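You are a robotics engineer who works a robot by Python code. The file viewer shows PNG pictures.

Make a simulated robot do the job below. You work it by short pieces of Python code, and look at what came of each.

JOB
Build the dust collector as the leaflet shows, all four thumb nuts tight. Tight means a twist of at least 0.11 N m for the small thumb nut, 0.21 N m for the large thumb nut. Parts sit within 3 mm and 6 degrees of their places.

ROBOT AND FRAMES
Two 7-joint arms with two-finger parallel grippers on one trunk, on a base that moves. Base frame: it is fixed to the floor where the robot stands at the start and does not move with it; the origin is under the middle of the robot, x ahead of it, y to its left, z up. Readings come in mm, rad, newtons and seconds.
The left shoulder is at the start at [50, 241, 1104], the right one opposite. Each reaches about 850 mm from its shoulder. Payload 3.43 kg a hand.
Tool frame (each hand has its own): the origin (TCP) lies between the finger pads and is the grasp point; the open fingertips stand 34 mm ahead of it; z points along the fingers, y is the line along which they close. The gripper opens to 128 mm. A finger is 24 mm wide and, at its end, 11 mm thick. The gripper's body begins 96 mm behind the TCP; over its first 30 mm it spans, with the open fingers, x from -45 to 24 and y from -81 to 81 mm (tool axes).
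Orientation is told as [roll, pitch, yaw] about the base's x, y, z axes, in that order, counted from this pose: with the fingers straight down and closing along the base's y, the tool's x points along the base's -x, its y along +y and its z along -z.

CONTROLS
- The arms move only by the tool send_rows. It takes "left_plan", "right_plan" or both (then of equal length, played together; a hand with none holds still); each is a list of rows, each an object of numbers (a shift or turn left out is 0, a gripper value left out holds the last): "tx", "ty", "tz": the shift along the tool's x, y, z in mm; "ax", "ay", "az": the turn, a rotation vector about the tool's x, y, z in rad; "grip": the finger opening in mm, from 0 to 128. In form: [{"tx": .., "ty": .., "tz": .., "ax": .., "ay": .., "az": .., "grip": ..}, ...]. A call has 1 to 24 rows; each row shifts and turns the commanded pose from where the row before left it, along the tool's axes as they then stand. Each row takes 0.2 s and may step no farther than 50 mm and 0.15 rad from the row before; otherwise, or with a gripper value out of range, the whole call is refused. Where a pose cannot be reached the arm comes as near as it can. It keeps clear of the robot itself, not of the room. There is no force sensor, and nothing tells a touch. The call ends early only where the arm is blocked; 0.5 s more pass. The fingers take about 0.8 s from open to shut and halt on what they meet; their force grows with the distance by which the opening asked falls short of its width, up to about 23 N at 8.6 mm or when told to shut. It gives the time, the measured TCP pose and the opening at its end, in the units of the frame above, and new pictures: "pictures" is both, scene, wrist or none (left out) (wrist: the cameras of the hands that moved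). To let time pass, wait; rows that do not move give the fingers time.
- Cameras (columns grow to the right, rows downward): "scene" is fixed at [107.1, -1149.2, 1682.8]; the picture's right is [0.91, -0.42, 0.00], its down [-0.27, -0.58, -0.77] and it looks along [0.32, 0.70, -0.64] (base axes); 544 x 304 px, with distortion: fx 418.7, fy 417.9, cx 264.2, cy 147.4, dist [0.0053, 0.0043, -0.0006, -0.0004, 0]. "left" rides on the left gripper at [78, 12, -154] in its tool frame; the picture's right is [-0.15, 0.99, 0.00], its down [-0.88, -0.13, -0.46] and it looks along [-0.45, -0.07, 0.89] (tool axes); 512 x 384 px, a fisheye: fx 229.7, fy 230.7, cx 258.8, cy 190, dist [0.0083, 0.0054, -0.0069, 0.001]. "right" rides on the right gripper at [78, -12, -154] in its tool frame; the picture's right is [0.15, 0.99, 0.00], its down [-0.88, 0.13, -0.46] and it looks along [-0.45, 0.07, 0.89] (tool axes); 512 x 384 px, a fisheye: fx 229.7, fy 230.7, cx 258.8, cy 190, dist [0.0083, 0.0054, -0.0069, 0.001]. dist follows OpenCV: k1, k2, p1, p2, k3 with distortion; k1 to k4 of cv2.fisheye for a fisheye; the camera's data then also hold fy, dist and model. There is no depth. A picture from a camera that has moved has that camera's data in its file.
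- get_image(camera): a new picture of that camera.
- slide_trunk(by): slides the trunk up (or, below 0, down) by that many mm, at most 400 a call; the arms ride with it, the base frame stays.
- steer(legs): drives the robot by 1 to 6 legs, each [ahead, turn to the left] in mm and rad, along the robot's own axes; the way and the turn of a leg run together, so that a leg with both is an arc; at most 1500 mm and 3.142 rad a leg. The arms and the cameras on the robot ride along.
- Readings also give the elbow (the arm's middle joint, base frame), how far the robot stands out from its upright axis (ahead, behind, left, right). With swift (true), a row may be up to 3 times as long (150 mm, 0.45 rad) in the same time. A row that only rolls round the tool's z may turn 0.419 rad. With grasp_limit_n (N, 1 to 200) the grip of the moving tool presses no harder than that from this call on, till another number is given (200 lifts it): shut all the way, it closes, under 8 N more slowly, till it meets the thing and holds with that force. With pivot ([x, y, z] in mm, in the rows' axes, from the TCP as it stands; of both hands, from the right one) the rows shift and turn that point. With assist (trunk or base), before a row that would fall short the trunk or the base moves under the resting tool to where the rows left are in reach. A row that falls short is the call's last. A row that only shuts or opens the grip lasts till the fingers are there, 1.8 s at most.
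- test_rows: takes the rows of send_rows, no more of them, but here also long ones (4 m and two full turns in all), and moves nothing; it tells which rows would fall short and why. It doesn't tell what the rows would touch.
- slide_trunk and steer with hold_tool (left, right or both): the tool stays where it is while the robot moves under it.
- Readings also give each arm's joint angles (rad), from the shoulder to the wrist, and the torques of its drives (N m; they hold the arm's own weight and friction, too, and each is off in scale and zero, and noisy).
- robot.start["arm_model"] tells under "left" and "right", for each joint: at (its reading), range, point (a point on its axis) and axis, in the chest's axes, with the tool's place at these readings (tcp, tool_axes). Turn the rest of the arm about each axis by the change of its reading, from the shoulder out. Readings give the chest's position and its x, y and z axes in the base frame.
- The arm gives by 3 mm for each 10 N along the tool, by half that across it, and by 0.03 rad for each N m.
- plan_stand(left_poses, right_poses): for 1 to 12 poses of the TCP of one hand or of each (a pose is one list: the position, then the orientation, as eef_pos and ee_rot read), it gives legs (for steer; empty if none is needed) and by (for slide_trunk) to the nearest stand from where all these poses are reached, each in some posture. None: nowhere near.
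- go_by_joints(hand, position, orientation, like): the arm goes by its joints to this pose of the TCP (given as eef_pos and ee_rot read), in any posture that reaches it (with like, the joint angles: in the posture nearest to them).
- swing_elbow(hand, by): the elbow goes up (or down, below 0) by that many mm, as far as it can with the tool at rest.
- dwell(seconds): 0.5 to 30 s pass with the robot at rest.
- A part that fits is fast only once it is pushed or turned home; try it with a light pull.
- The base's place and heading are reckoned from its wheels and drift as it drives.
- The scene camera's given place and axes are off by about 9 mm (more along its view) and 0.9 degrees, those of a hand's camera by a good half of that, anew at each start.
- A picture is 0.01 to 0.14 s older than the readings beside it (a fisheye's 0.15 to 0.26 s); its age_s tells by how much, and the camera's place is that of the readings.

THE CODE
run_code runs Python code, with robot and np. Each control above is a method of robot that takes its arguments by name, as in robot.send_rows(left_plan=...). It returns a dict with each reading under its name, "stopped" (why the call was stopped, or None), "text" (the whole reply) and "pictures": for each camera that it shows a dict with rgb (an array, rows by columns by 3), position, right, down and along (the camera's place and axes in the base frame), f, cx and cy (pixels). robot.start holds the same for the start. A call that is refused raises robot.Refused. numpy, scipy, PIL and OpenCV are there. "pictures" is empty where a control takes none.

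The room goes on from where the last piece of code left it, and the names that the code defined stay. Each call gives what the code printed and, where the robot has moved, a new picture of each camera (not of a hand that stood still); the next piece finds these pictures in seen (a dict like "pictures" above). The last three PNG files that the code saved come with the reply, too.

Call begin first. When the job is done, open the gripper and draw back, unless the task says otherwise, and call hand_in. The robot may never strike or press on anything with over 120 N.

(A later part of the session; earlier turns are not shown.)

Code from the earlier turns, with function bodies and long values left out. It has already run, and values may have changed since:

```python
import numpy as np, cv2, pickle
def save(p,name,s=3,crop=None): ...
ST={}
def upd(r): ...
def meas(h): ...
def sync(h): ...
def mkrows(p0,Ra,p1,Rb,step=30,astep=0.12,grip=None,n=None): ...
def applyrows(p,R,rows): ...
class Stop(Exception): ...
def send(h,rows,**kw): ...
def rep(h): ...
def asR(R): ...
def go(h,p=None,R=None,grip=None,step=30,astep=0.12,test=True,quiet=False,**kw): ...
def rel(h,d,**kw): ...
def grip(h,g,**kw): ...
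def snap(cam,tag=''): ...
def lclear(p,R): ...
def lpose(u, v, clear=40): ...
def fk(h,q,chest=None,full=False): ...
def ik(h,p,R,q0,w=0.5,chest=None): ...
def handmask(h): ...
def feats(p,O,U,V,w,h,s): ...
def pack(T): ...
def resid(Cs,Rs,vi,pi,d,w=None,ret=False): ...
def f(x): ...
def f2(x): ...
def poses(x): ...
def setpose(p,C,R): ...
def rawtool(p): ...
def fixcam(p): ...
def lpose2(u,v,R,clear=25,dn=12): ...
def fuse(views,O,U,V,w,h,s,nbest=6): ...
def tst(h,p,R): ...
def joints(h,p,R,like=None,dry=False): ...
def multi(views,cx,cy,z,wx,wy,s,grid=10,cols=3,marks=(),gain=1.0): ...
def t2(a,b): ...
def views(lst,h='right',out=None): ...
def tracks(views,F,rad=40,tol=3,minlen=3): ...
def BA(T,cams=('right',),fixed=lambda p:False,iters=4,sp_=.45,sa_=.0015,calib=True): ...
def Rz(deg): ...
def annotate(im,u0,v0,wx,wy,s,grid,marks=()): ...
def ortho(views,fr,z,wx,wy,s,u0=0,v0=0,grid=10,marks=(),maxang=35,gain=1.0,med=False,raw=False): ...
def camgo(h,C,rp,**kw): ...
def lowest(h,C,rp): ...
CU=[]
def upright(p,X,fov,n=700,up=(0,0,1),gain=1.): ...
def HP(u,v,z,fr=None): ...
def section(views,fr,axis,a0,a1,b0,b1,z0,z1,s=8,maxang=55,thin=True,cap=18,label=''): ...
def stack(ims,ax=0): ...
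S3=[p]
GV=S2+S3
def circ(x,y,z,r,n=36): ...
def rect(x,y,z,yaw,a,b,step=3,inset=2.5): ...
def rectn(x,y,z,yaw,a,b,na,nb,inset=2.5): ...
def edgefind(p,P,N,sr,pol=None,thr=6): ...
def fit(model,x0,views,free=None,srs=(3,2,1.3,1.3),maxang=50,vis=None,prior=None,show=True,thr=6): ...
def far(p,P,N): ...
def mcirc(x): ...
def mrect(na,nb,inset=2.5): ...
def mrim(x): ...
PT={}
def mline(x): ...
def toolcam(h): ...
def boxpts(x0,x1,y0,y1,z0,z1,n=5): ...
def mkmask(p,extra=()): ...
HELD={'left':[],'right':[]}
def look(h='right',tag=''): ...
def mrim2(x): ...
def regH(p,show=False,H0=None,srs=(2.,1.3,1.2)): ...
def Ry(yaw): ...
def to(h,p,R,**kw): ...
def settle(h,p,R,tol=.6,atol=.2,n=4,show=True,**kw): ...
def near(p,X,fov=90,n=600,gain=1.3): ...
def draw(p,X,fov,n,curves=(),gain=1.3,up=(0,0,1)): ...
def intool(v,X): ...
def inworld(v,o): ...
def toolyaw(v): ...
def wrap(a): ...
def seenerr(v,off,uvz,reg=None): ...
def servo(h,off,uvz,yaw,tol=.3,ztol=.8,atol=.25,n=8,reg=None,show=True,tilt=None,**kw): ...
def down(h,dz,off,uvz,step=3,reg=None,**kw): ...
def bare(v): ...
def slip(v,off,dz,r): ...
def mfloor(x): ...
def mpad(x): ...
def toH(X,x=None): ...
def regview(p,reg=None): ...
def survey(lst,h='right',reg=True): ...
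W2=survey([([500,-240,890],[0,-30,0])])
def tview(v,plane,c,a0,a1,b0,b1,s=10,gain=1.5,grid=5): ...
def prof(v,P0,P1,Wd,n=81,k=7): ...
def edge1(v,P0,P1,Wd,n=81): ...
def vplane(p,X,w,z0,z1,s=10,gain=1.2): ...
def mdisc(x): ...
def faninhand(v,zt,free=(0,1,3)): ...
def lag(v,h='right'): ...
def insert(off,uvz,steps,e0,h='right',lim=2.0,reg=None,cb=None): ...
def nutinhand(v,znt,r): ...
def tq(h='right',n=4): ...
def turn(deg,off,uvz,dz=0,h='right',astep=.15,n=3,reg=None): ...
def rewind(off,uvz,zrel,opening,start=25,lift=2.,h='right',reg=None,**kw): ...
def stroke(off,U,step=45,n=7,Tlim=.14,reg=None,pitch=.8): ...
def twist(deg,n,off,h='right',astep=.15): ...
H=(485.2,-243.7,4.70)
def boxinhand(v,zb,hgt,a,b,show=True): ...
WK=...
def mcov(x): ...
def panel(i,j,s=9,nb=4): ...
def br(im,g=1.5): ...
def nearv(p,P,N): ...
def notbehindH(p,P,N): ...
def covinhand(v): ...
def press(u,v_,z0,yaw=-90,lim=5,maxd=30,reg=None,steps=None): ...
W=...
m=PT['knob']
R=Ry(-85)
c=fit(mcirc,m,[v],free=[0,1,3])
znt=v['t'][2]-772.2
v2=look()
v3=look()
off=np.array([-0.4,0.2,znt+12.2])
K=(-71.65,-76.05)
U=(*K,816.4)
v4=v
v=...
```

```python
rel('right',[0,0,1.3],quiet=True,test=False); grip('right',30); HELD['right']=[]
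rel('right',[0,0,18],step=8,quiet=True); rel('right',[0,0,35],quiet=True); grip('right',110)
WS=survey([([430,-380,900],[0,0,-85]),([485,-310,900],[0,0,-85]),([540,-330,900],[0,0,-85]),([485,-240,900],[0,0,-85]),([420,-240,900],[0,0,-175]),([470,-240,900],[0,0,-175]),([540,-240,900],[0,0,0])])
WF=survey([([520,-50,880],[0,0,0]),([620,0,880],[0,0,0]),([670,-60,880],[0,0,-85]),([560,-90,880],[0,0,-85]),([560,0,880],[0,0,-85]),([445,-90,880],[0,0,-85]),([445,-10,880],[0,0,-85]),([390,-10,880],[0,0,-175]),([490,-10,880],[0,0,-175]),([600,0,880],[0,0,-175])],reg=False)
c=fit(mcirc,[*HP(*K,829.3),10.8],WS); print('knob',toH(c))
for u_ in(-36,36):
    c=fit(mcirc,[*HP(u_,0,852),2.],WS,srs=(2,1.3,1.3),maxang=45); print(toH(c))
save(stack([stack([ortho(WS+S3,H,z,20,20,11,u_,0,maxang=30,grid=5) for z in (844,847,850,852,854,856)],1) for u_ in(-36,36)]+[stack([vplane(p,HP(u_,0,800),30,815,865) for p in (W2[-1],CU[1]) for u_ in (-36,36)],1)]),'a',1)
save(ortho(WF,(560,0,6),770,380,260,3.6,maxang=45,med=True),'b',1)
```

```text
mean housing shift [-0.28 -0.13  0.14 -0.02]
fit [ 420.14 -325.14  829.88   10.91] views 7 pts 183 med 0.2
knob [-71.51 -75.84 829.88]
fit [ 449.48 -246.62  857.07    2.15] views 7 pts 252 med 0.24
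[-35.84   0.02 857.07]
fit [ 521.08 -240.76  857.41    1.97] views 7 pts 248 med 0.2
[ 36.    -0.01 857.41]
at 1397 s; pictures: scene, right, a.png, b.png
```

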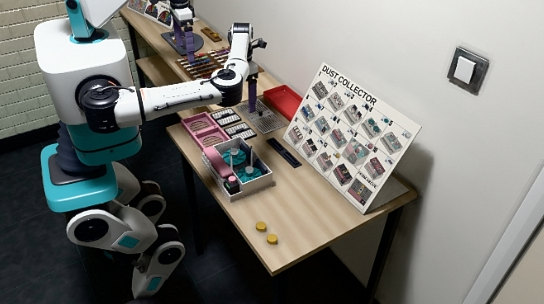

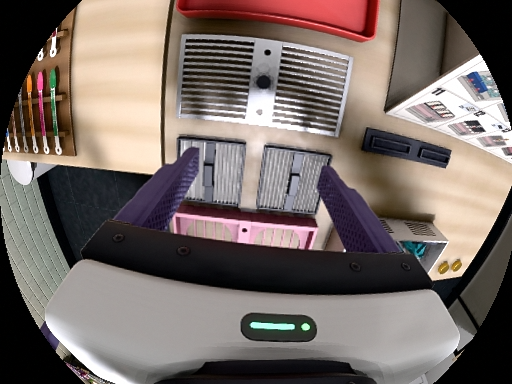

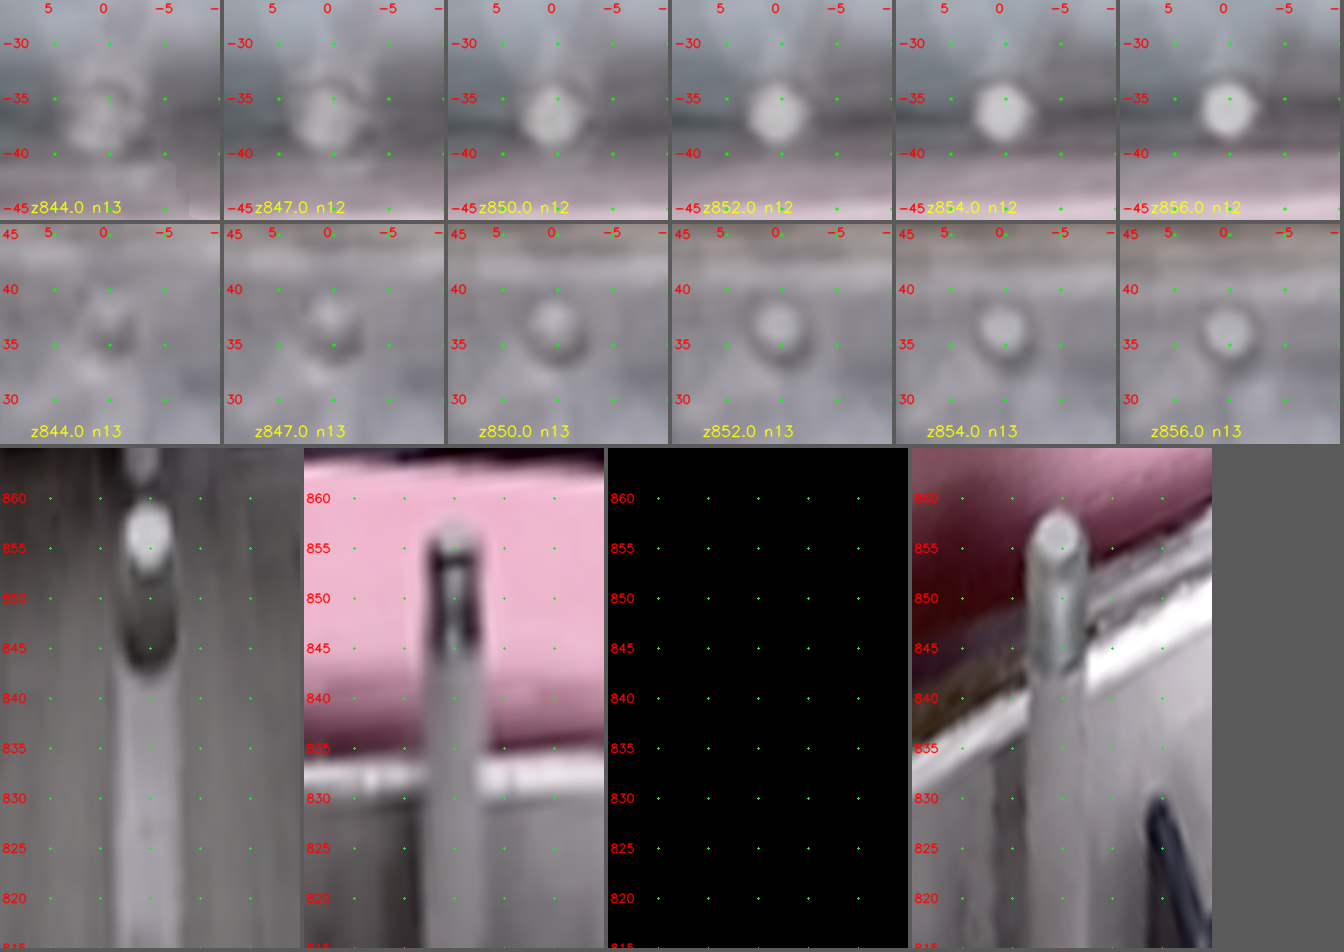

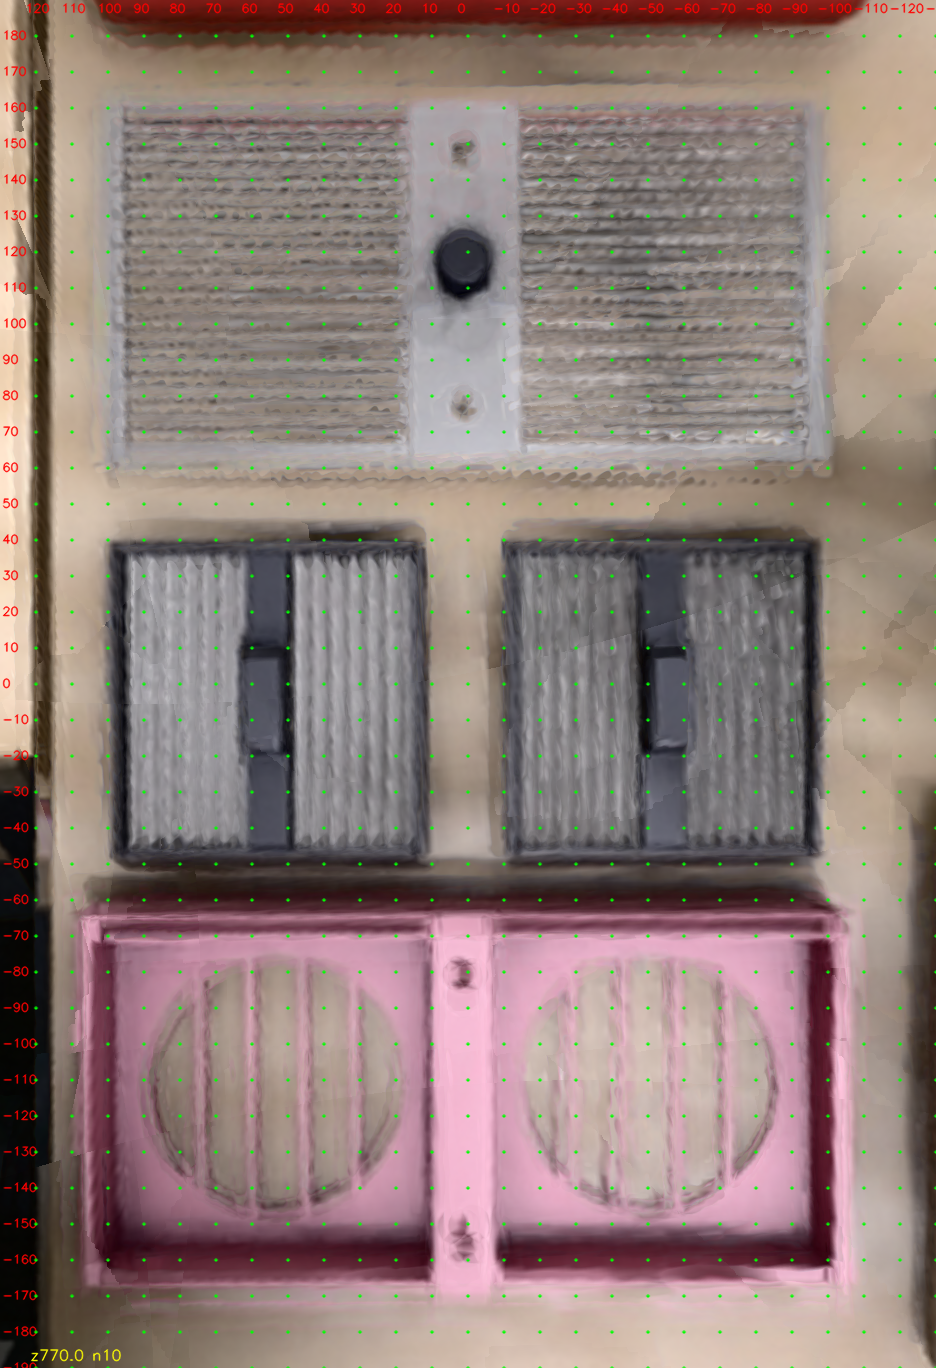

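```python
FV=WF+GV; F0=(560,0,6)
c=HP(-116.5,2,0,F0); fr_=fit(lambda x:rectn(*x,20,40,4),[c[0],c[1],784,6,104,206],FV,srs=(4,3,2,1.3,1.3),vis=far); PT['frame']=fr_
FF=(fr_[0],fr_[1],fr_[3])
for u_ in(-36,36):
    c=fit(mcirc,[*HP(u_,0,fr_[2],FF),3.4],FV,srs=(2,1.3,1.3),maxang=40); print(Rz(FF[2]).T@(c[:3]-[FF[0],FF[1],0]))
for k,v_ in(('filA',-53.7),('filB',55)):
    c=HP(-4.5,v_,0,F0); print(k); PT[k]=fit(lambda x:rectn(*x,20,20,4),[c[0],c[1],770,6,89,88],FV,srs=(3,2,1.3,1.3),vis=far)
    PT[k+'t']=fit(lambda x:rectn(*x,8,3,2),[c[0],c[1],780,6,26,9],FV,srs=(3,2,1.3,1.3),maxang=35,thr=3)
c=HP(113,1.5,0,F0); gr_=fit(lambda x:rectn(*x,20,40,4),[c[0],c[1],763,6,104,206],FV,srs=(3,2,1.3,1.3),vis=far); PT['grille']=gr_
PT['gknob']=fit(mcirc,[c[0],c[1],778,7],FV,srs=(3,2,1.3,1.3),vis=far)
fa=PT['filA']
save(stack([section(FV,FF,'v',-110,110,-20,20,755,795,s=6.4,label='frame v'),section(FV,FF,'u',-60,60,20,30,755,795,s=10,label='frame u'),section(FV,(fa[0],fa[1],fa[3]),'v',-55,55,-9,9,755,795,s=12,label='filter v')]),'a',1)
save(stack([stack([ortho(WF,FF,z,110,34,6,maxang=35) for z in (765,fr_[2])],1),stack([draw(p,[fa[0],fa[1],770],(60,45),450,gain=1.5) for p in (WF[0],WF[5],WF[7])],1)]),'b',1)
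```

```text
fit [447.22  -9.84 783.48   6.15 103.41 205.25] views 37 pts 2528 med 0.23
fit [411.43 -13.93 783.62   3.41] views 21 pts 744 med 0.2
[-36.02  -0.23 783.62]
fit [482.93  -6.28 783.4    3.47] views 25 pts 898 med 0.19
[ 35.89  -0.29 783.4 ]
filA
fit [561.46 -54.09 768.23   6.04  87.88  87.77] views 39 pts 1617 med 0.37
fit [560.81 -54.75 778.83   6.46  28.51  11.16] views 29 pts 597 med 0.35
filB
fit [549.62  54.87 768.57   6.14  88.03  88.42] views 29 pts 1197 med 0.37
fit [549.39  55.28 777.74   7.11  28.69  11.38] views 18 pts 373 med 0.35
fit [674.68  13.38 762.32   6.06 103.87 206.04] views 31 pts 1442 med 0.29
fit [674.87  13.3  774.84   7.8 ] views 19 pts 389 med 0.25
at 1397 s; pictures: a.png, b.png
```

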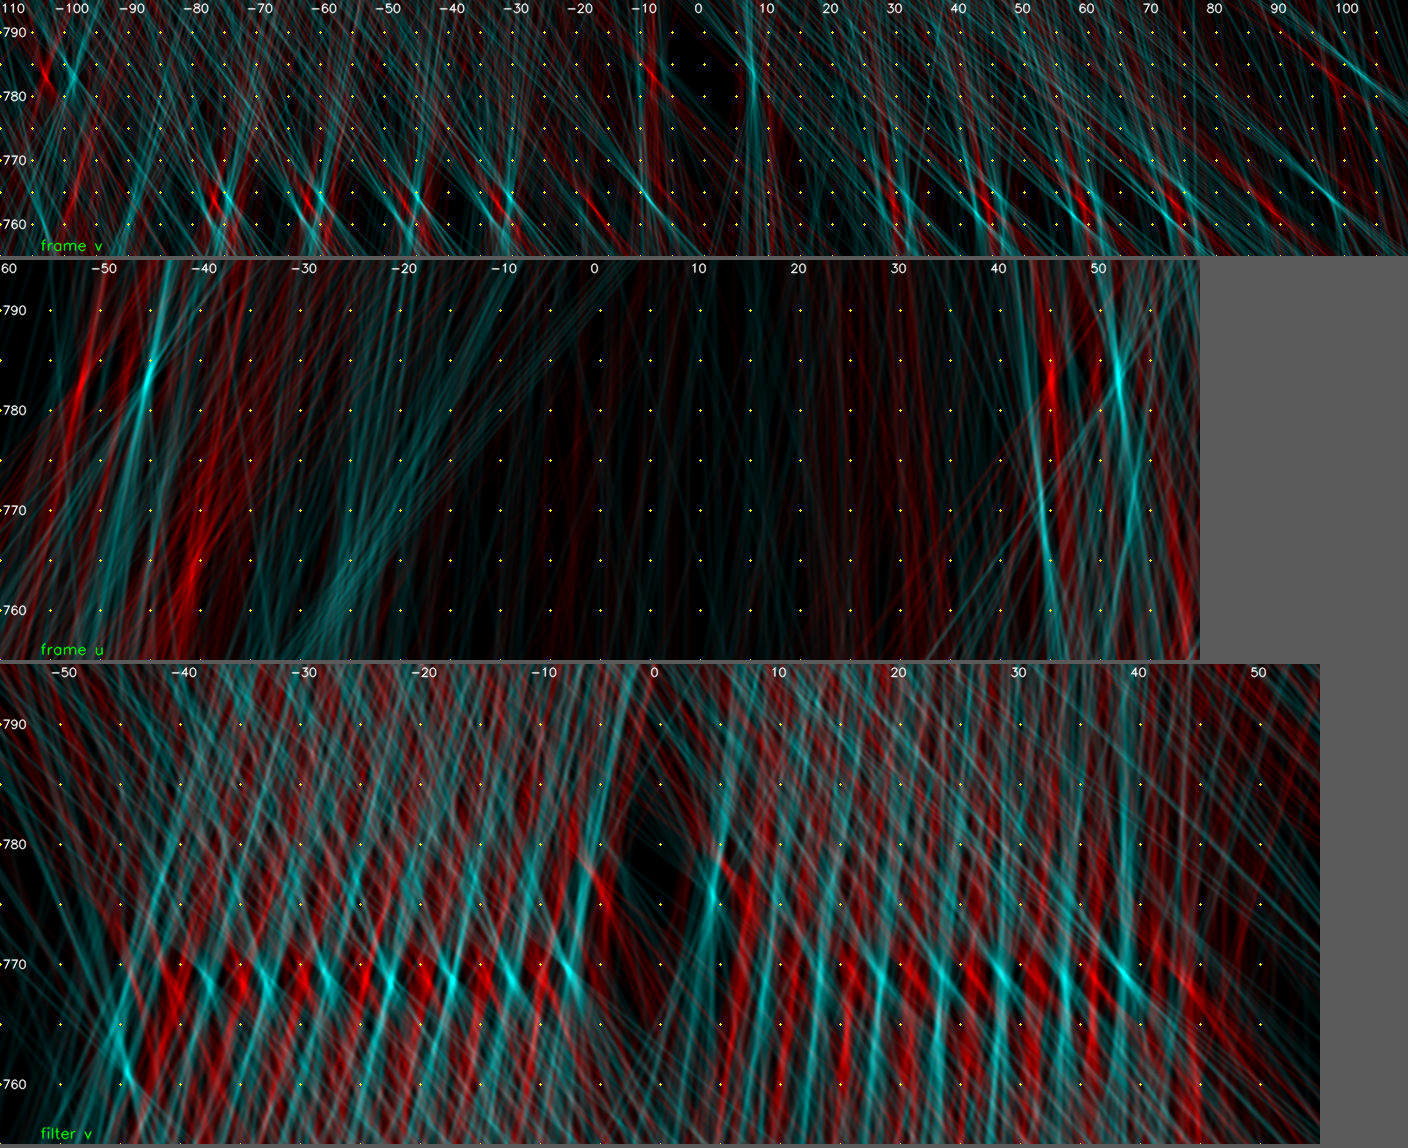

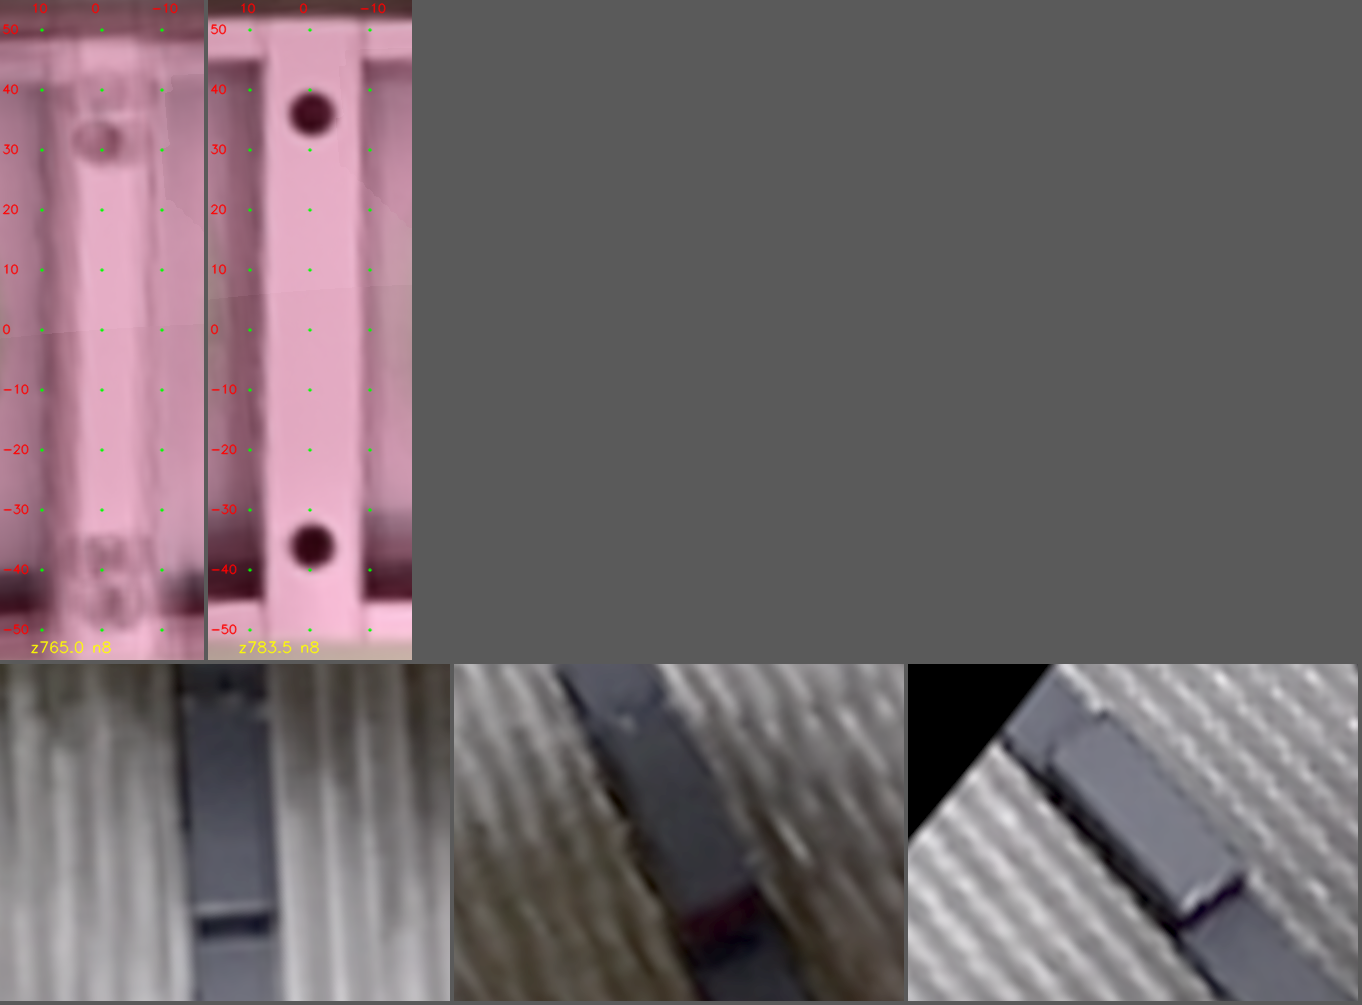

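```python
FRP=[789.,94.,103.]
def frontpts(x,zf,uf,vf):
    t=np.linspace(-99,99,50); s=np.linspace(-90,-57,12)
    P=np.vstack([np.c_[-uf+0*t,t,0*t],np.c_[s,vf+0*s,0*s],np.c_[s,-vf+0*s,0*s]]); N=np.vstack([np.tile([-1,0,0],(50,1)),np.tile([0,1,0],(12,1)),np.tile([0,-1,0],(12,1))])
    R=Rz(x[3]); return P@R.T+[x[0],x[1],x[2]-818.7+zf],N@R.T,np.array([0,0,-1.])
RV=WS+W+WK
FRP=fit(lambda y:frontpts([H[0],H[1],818.7,H[2]],*y),FRP,RV,srs=(1.5,1.2,1.2),vis=far,thr=4)
def mknob(x,K_=(-71.51,-75.84)):
    P,N=circ(*HP(*K_,829.88+x[2]-818.7,(x[0],x[1],x[3])),10.9,20); return P,N
def regF(p,show=False):
    return fit(lambda x:frontpts(x,*FRP),[H[0],H[1],818.7,H[2],0],[p],free=[0,1,2,3],srs=(2.,1.3,1.2),prior=[.02,.02,.5,.3,0],show=show,maxang=60,vis=far,thr=4)
for p in RV:
    try: print(p['id'],np.round(p['position']),regF(p)[:4]-[H[0],H[1],818.7,H[2]])
    except ValueError: pass
```

```text
fit [789.04  93.97 102.71] views 21 pts 717 med 0.31
652 [ 412. -307. 1059.] [-0.11  0.06  0.01 -0.01]
653 [ 467. -237. 1059.] [-2.36 -0.01  0.01  0.73]
654 [ 521. -257. 1059.] [ 4.4  -5.63  0.01 -5.76]
655 [ 468. -166. 1059.] [-3.35 -0.03 -0.34  0.26]
656 [ 495. -221. 1059.] [ 5.71 -5.62  1.88 -4.18]
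657 [ 544. -221. 1059.] [-0.45 -0.04  0.   -0.27]
658 [ 467. -253. 1059.] [-1.87  1.32 -0.04  0.54]
611 [ 401. -254. 1058.] [-0.07  1.19  0.01 -0.15]
612 [ 401. -326. 1057.] [ 0.34 -0.16  0.01 -0.12]
613 [ 451. -326. 1058.] [-2.36  1.42  0.01  1.51]
614 [ 351. -325. 1058.] [ 0.02 -0.23  0.   -0.04]
615 [ 473. -310. 1058.] [-3.61  0.33 -0.96  0.71]
616 [ 448. -402. 1058.] [-0.92 -0.08  0.01  0.47]
617 [ 534. -301. 1058.] [-0.03  0.21 -0.09  0.12]
618 [ 395. -330. 1058.] [-0.05  0.22 -0.57  0.08]
552 [ 494. -282. 1058.] [ 0.32  0.32  0.54 -0.01]
553 [ 593. -192. 1057.] [-1.29  1.74  0.01  1.09]
555 [ 578. -225. 1058.] [ 1.31 -0.75  1.47 -0.04]
556 [ 577. -145. 1059.] [-0.27 -0.68  0.01 -0.59]
557 [ 578.  -64. 1058.] [-0.69 -0.05  0.01 -0.61]
558 [ 588. -236.  980.] [0.31 0.03 0.01 0.17]
559 [ 634. -232. 1058.] [-0.07  0.82  0.    0.04]
at 1397 s; pictures: none, as the robot has not moved
```

```python
def regK(p,show=False):
    return fit(lambda x:(*mknob(x),np.array([1.,0,0])),[H[0],H[1],818.7,H[2],0],[p],free=[0,1],srs=(2.5,1.5,1.2),show=show,maxang=60,thr=4)
for p in WS:
    try: print(p['id'],np.round(p['position']),regK(p)[:4]-[H[0],H[1],818.7,H[2]])
    except ValueError: pass
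FF=(447.18,-10.1,6.12); R=Ry(FF[2])
to('right',[520,-20,900],Ry(-90)); to('right',[FF[0],FF[1],880],R,grip=30)
v=settle('right',[FF[0],FF[1],840],R,tol=1,n=3)
def frameinhand(v,zf,show=True):
    def mod(x):
        P,N=rectn(*x[:4],103.4,205.3,20,40,4); a,n=circ(*HP(-36,0,x[2],(x[0],x[1],x[3])),3.45,24); return np.vstack([P,a]),np.vstack([N,n])
    def vis(p,P,N): 
        o=far(p,P,N); o[-24:]=True; return o
    x=fit(mod,[*inworld(v,np.array([0,0,zf])),toolyaw(v)],[bare(v)],srs=(2,1.3,1.2),vis=vis,show=False,maxang=80,prior=[.02,.02,.2,.02])
    o=intool(v,x[:3]); 
    if show: print('frame in tool',o,'yaw',round(wrap(x[3]-toolyaw(v)),2))
    return o,wrap(x[3]-toolyaw(v))
frameinhand(v,840-783.5)
v=settle('right',[FF[0],FF[1],801],R,step=10,tol=.7,atol=.25,n=5); frameinhand(v,801-783.5)
save(tview(v,'z',17.5,-115,115,-60,65,6,1.1,10),'a',1)
```

```text
652 [ 412. -307. 1059.] [-2.26 -0.26  0.    0.  ]
654 [ 521. -257. 1059.] [2.14 1.88 0.   0.  ]
655 [ 468. -166. 1059.] [3.64 0.32 0.   0.  ]
657 [ 544. -221. 1059.] [1.68 3.01 0.   0.  ]
658 [ 467. -253. 1059.] [0.7  2.06 0.   0.  ]
settle 1 err [-0.38 -0.45 -0.74] [ 0.02  0.18 -0.14] bias [-0.17 -2.05  5.67] [-0.15  0.02 -0.1 ]
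frame in tool [-0.27  0.68 55.67] yaw 0.19
settle 1 err [-0.22  0.32 -0.62] [-0.12 -0.12  0.1 ] bias [ 0.46 -2.9   5.72] [-0.11  0.13 -0.21]
frame in tool [ 0.42  0.53 17.04] yaw -0.13
at 1409 s; pictures: scene, right, a.png
```

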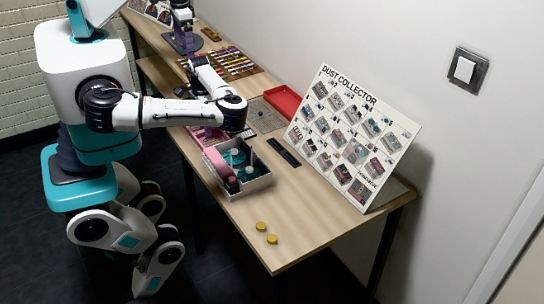

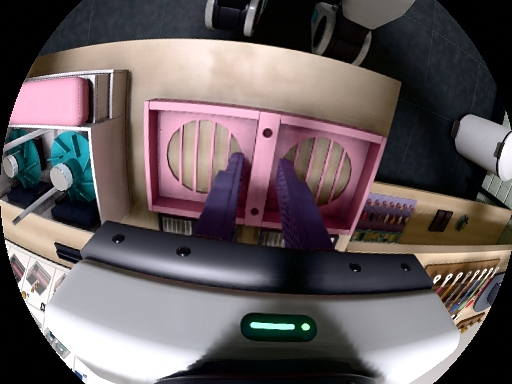

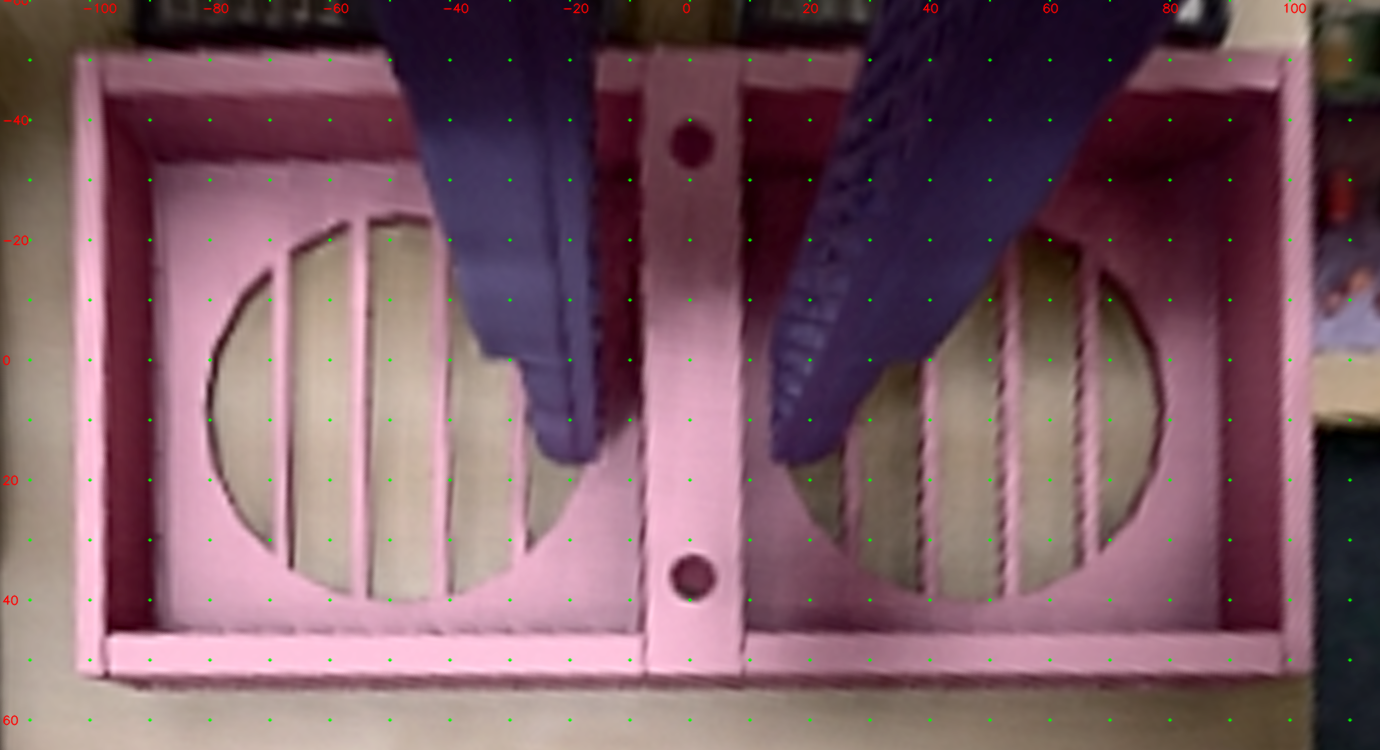

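```python
def regK(p,show=False):
    return fit(lambda x:(*mknob(x),np.array([-1.,-.3,-.5])),[H[0],H[1],818.7,H[2],0],[p],free=[0,1],srs=(2.5,1.5,1.2),show=show,maxang=60,thr=4)
for p in WS:
    try: print(p['id'],np.round(p['position']),regK(p)[:4]-[H[0],H[1],818.7,H[2]])
    except ValueError: pass
grip('right',0); v2=look(); print(ST['right_opening']); frameinhand(v2,17.1)
rel('right',[0,0,12],step=3,quiet=True); v=look(); frameinhand(v,17.1)
rel('right',[0,0,100],step=12,quiet=True); v=look(); o,dy=frameinhand(v,17.1); print(ST['right_opening'])
save(tview(v,'z',17.1,-115,115,-60,65,6,1.1,10),'a',1)
```

```text
652 [ 412. -307. 1059.] [-0.13 -0.03  0.    0.  ]
653 [ 467. -237. 1059.] [-0.78  0.37  0.    0.  ]
654 [ 521. -257. 1059.] [-0.06 -0.15  0.    0.  ]
655 [ 468. -166. 1059.] [ 0.14 -0.11  0.    0.  ]
656 [ 495. -221. 1059.] [1.06 0.83 0.   0.  ]
657 [ 544. -221. 1059.] [-0.09  0.14  0.    0.  ]
658 [ 467. -253. 1059.] [0.24 0.04 0.   0.  ]
15.3
frame in tool [ 0.43  0.3  16.92] yaw -0.1
frame in tool [ 0.36  0.25 16.9 ] yaw -0.03
frame in tool [ 0.68  0.12 16.89] yaw 0.01
15.3
at 1414 s; pictures: scene, right, a.png
```

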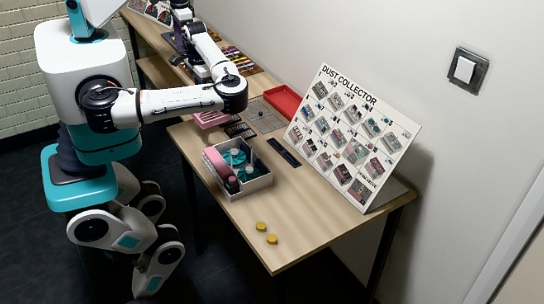

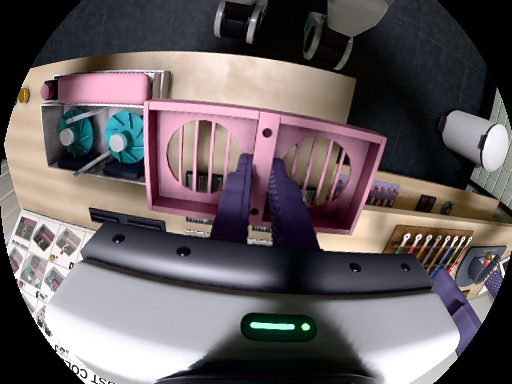

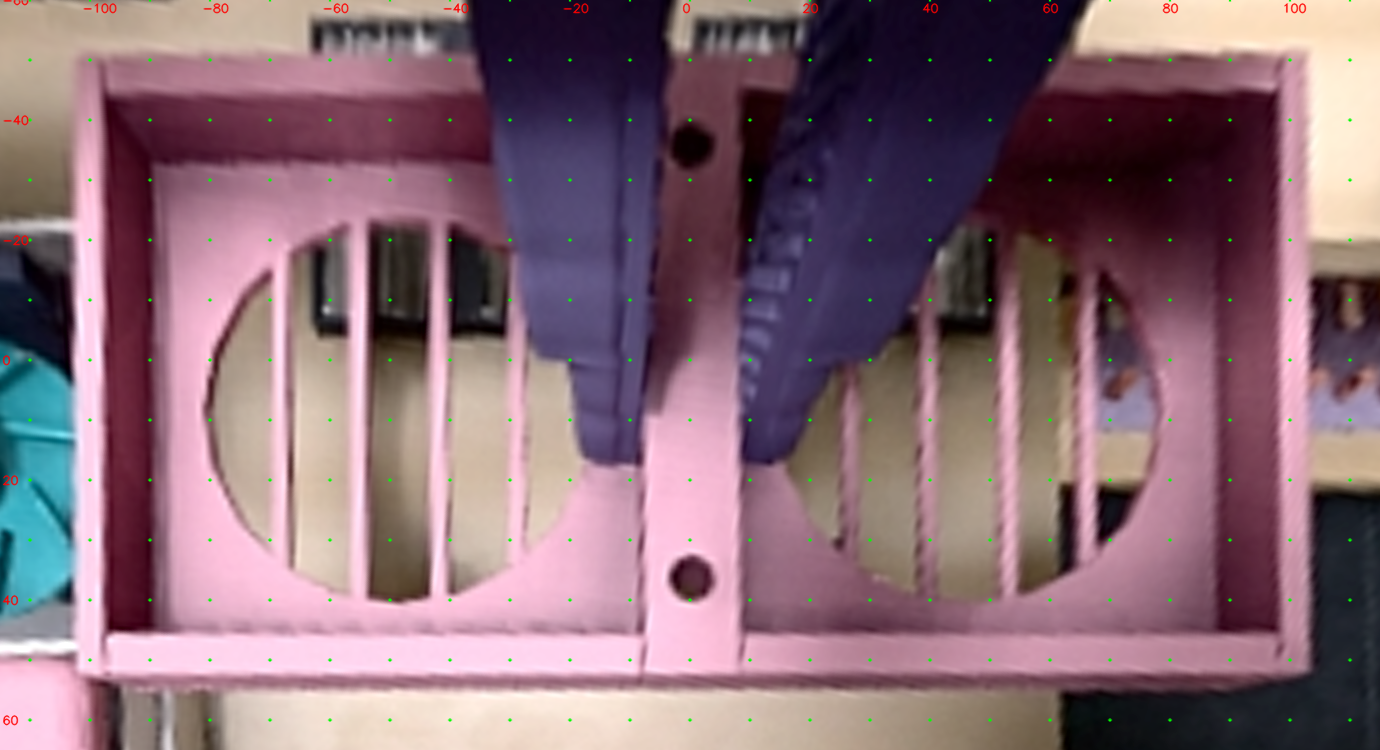

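```python
off=np.array([0.4,0.2,40.45]); HELD['right']=[boxpts(-53,54,-104,104,16,41.5,9)]
to('right',HP(0,0,874)+[0,0,off[2]],Ry(H[2]),step=15)
v=servo('right',off,(0,0,868),0,tol=.7,n=3,reg=regK,step=6); o,dy=frameinhand(v,17.0)
v=servo('right',off,(0,0,860),0,tol=.35,atol=.2,reg=regK,show=2,step=4); o,dy=frameinhand(v,17.0)
x=regK(v); fr=(x[0],x[1],x[3])
save(draw(v,HP(-50,-10,830),(240,110),1400,[mknob(x)[0],rectn(*HP(0,0,818.7,fr),x[3],104,206,20,40)[0]],gain=1.2,up=(1,0,0)),'a',1)
```

```text
servo 2 err [-0.5   0.99  0.92] [-0.06 -0.01  0.11] H [-0.11 -0.44  0.    0.  ] bias [ 0.02 -4.27  5.01]
frame in tool [ 0.72  0.35 16.87] yaw 0.06
   [0.06 0.67 0.28] [-0.13  0.03  0.14]
   [0.01 0.71 0.33] [-0.13  0.03  0.15]
   [-0.   -0.42  1.12] [ 0.35 -0.21  0.07]
   [ 0.03 -0.42  0.46] [ 0.37 -0.2   0.11]
   [ 0.14 -0.6  -0.39] [-0.14  0.06  0.09]
   [ 0.53  0.27 -1.27] [-0.14  0.04  0.12]
   [0.65 0.28 0.03] [-0.12  0.03  0.09]
   [-0.75 -0.07  0.21] [-0.11  0.14  0.05]
servo 7 err [-0.75 -0.07  0.21] [-0.11  0.14  0.05] H [-0.01 -0.28  0.    0.  ] bias [ 0.61 -3.57  5.17]
frame in tool [ 0.6   0.3  16.95] yaw 0.03
at 1430 s; pictures: scene, right, a.png
```

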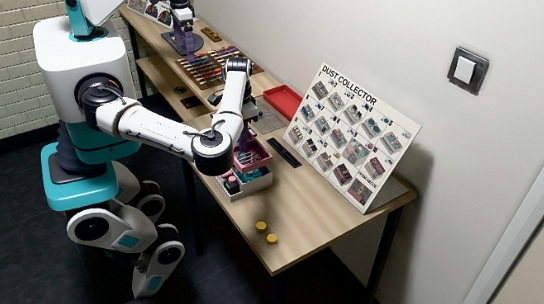

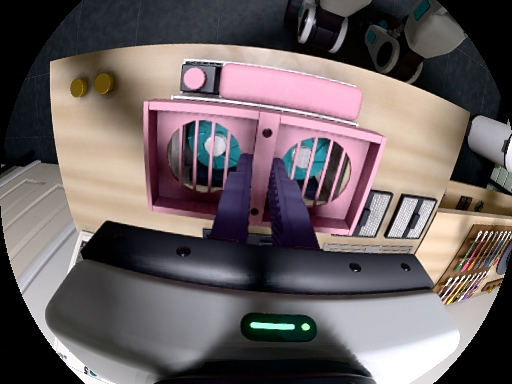

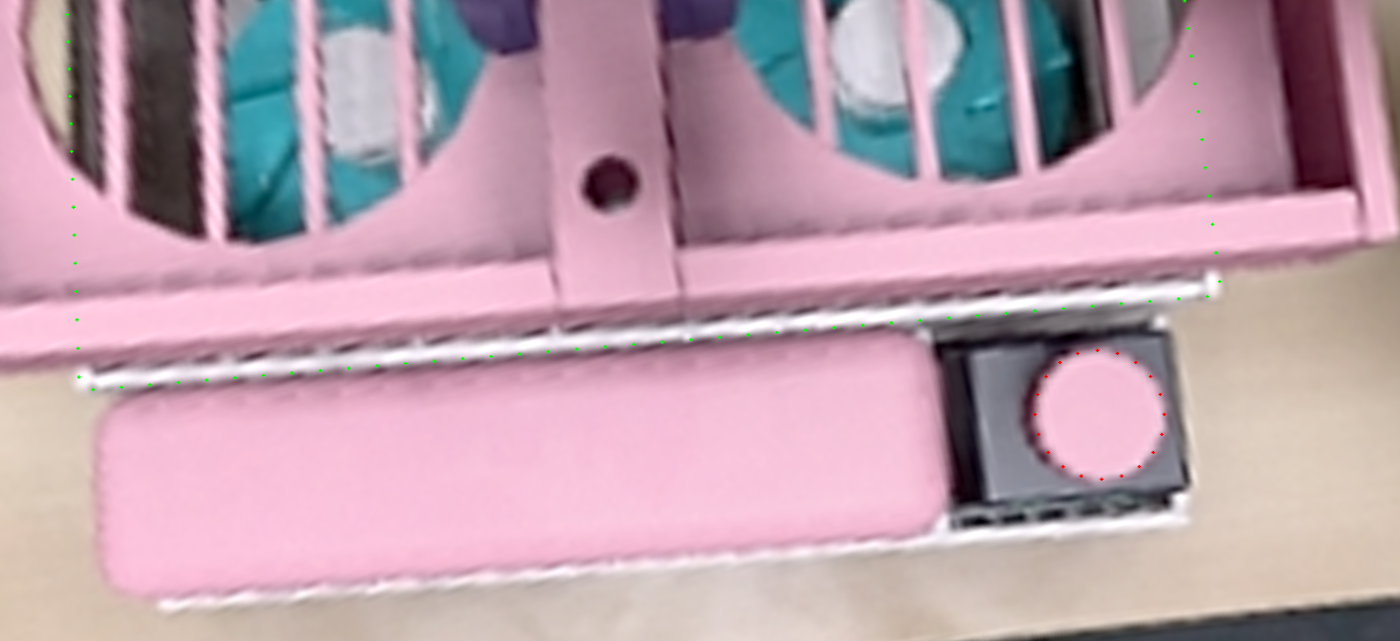

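```python
rel('right',[.4,0,0],quiet=True,test=False); v=look(); U=(0,0,818.7)
v=insert(off,U,(2,2,2,2,2,4,4,4,5,5,4,3,2,2,2),seenerr(v,off,U,regK)[0][2],lim=2.3,reg=regK)
frameinhand(v,17.0)
save(draw(v,HP(-20,-10,830),(240,160),1400,gain=1.2,up=(1,0,0)),'a',1)
```

```text
down 2.0: part-target [ 0.07  0.2  39.54] lag [-1.01 -0.23  0.24] H [-0.69 -0.53  0.    0.  ] open 15.3
down 2.0: part-target [ 0.2   0.03 37.19] lag [-0.26 -0.12 -0.11] H [-0.13 -0.23  0.    0.  ] open 15.3
down 2.0: part-target [ 0.31  0.16 35.32] lag [0.01 0.87 0.02] H [0.07 0.61 0.   0.  ] open 15.3
down 2.0: part-target [ 0.4   0.06 33.57] lag [-0.54 -0.02  0.27] H [-0.56 -0.19  0.    0.  ] open 15.3
down 2.0: part-target [ 0.36  0.14 31.64] lag [0.51 0.82 0.34] H [0.53 0.62 0.   0.  ] open 15.3
down 4.0: part-target [-0.45  0.19 27.23] lag [-0.94  1.64 -0.07] H [-0.12  1.39  0.    0.  ] open 15.3
down 4.0: part-target [-0.18  0.32 23.95] lag [-0.69  0.66  0.65] H [-0.16  0.26  0.    0.  ] open 15.3
down 4.0: part-target [-0.08  0.3  20.06] lag [0.13 0.42 0.76] H [0.56 0.03 0.   0.  ] open 15.3
down 5.0: part-target [ 0.09  0.23 15.22] lag [-0.85  0.75  0.92] H [-0.57  0.42  0.    0.  ] open 15.3
down 5.0: part-target [ 0.13 -0.29  9.18] lag [-0.54  0.38 -0.12] H [-0.29  0.61  0.    0.  ] open 15.3
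down 4.0: part-target [ 0.16 -0.25  5.09] lag [ 0.08  0.33 -0.21] H [0.26 0.48 0.   0.  ] open 15.3
down 3.0: part-target [-0.05  0.45  3.16] lag [-1.23  0.51  0.86] H [-0.81 -0.06  0.    0.  ] open 15.3
down 2.0: part-target [-0.06  0.3   0.38] lag [-0.64  0.66  0.08] H [-0.16  0.31  0.    0.  ] open 15.3
down 2.0: part-target [0.06 0.39 0.4 ] lag [-0.56  0.72  2.1 ] H [-0.17  0.25  0.    0.  ] open 15.3
down 2.0: part-target [0.06 0.39 0.39] lag [-0.56  0.72  4.1 ] H [-0.18  0.25  0.    0.  ] open 15.3
contact: behind by 3.88 at 0.39
frame in tool [ 0.81  0.31 16.72] yaw 0.11
at 1447 s; pictures: scene, right, a.png
```

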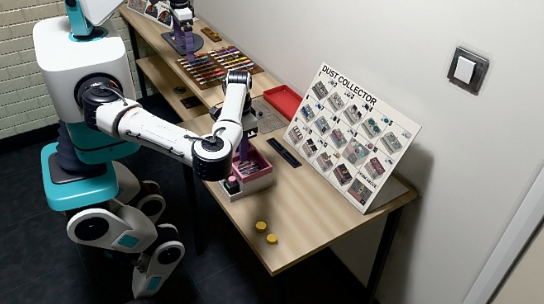

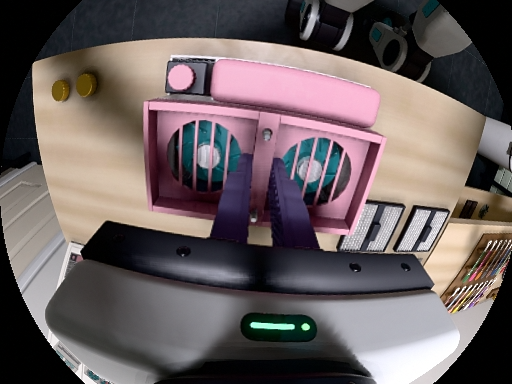

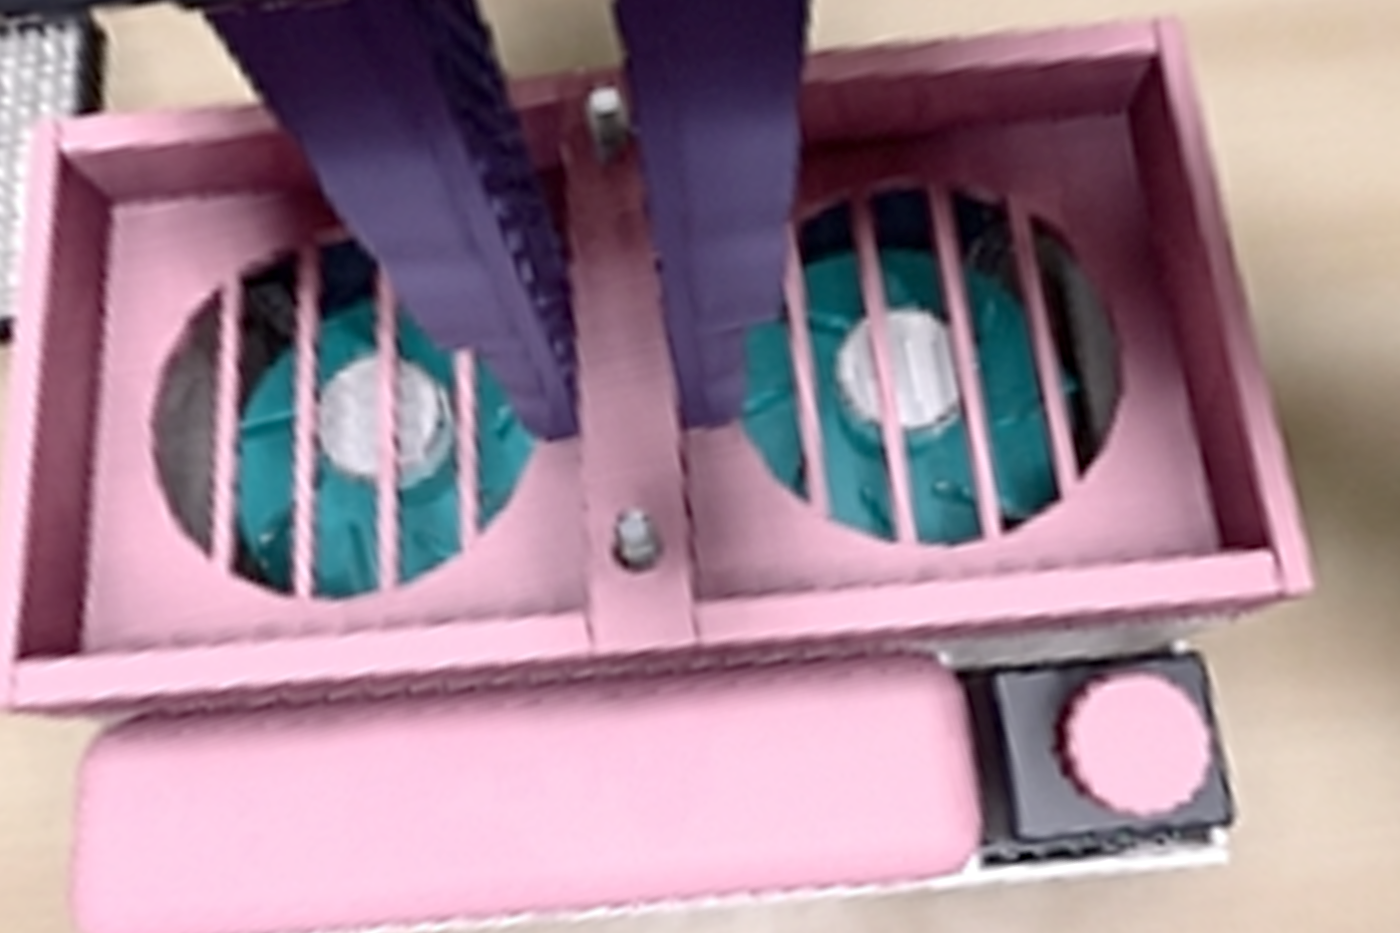

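```python
r=rel('right',[0,0,3.5])
grip('right',28)
HELD['right']=[]
r=rel('right',[0,0,60])
import inspect
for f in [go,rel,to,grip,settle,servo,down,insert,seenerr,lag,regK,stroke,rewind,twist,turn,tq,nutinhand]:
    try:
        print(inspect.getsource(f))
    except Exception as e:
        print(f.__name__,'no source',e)
```

```text
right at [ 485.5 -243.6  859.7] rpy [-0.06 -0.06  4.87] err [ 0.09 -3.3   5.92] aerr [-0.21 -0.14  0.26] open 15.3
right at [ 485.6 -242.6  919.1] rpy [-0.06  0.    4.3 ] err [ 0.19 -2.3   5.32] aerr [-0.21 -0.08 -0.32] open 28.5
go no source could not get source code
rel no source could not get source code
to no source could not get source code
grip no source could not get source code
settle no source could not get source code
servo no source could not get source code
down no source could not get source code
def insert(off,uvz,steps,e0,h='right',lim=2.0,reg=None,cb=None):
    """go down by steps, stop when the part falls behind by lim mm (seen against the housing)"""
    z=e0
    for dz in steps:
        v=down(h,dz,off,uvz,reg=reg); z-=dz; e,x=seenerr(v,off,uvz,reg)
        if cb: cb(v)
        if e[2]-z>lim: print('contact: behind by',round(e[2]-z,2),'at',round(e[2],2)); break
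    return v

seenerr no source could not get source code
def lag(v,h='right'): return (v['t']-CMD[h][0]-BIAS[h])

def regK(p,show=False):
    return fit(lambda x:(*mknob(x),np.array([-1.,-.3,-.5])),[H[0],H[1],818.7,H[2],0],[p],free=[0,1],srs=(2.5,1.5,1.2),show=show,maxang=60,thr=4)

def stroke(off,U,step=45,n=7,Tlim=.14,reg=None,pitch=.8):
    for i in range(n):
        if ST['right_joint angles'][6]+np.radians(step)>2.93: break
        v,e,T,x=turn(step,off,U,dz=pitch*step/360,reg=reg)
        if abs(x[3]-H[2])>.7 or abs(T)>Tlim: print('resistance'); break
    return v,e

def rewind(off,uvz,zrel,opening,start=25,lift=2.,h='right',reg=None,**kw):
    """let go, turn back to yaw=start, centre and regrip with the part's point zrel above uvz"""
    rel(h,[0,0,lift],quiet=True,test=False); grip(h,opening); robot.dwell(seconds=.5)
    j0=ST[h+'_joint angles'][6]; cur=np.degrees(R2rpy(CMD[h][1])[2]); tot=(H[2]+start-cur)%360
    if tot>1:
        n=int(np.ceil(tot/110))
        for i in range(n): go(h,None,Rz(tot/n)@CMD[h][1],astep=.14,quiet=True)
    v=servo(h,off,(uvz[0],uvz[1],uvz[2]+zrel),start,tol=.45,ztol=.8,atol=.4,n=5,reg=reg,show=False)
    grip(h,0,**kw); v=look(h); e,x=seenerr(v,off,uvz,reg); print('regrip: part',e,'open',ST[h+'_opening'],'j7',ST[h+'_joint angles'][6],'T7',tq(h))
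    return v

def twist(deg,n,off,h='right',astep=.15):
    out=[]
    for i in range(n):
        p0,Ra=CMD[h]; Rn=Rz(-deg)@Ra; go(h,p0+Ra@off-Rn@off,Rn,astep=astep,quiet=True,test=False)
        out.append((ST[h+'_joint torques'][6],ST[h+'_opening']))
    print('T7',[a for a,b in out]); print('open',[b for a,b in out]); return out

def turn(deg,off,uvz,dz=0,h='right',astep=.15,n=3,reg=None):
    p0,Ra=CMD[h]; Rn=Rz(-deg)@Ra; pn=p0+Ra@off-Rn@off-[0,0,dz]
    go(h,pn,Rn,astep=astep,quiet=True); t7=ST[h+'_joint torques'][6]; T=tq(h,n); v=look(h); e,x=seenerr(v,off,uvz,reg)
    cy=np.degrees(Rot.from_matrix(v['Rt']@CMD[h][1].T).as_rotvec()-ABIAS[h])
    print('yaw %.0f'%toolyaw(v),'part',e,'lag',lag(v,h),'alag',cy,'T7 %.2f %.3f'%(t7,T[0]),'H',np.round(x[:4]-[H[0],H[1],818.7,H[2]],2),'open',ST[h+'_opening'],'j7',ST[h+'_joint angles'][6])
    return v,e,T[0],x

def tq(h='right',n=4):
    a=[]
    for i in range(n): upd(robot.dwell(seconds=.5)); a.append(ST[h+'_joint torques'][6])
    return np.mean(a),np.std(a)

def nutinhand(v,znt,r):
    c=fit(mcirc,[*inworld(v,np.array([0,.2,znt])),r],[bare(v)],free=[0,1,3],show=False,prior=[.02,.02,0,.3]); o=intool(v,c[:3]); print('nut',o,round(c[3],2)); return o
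at 1449 s; pictures: scene, right
```

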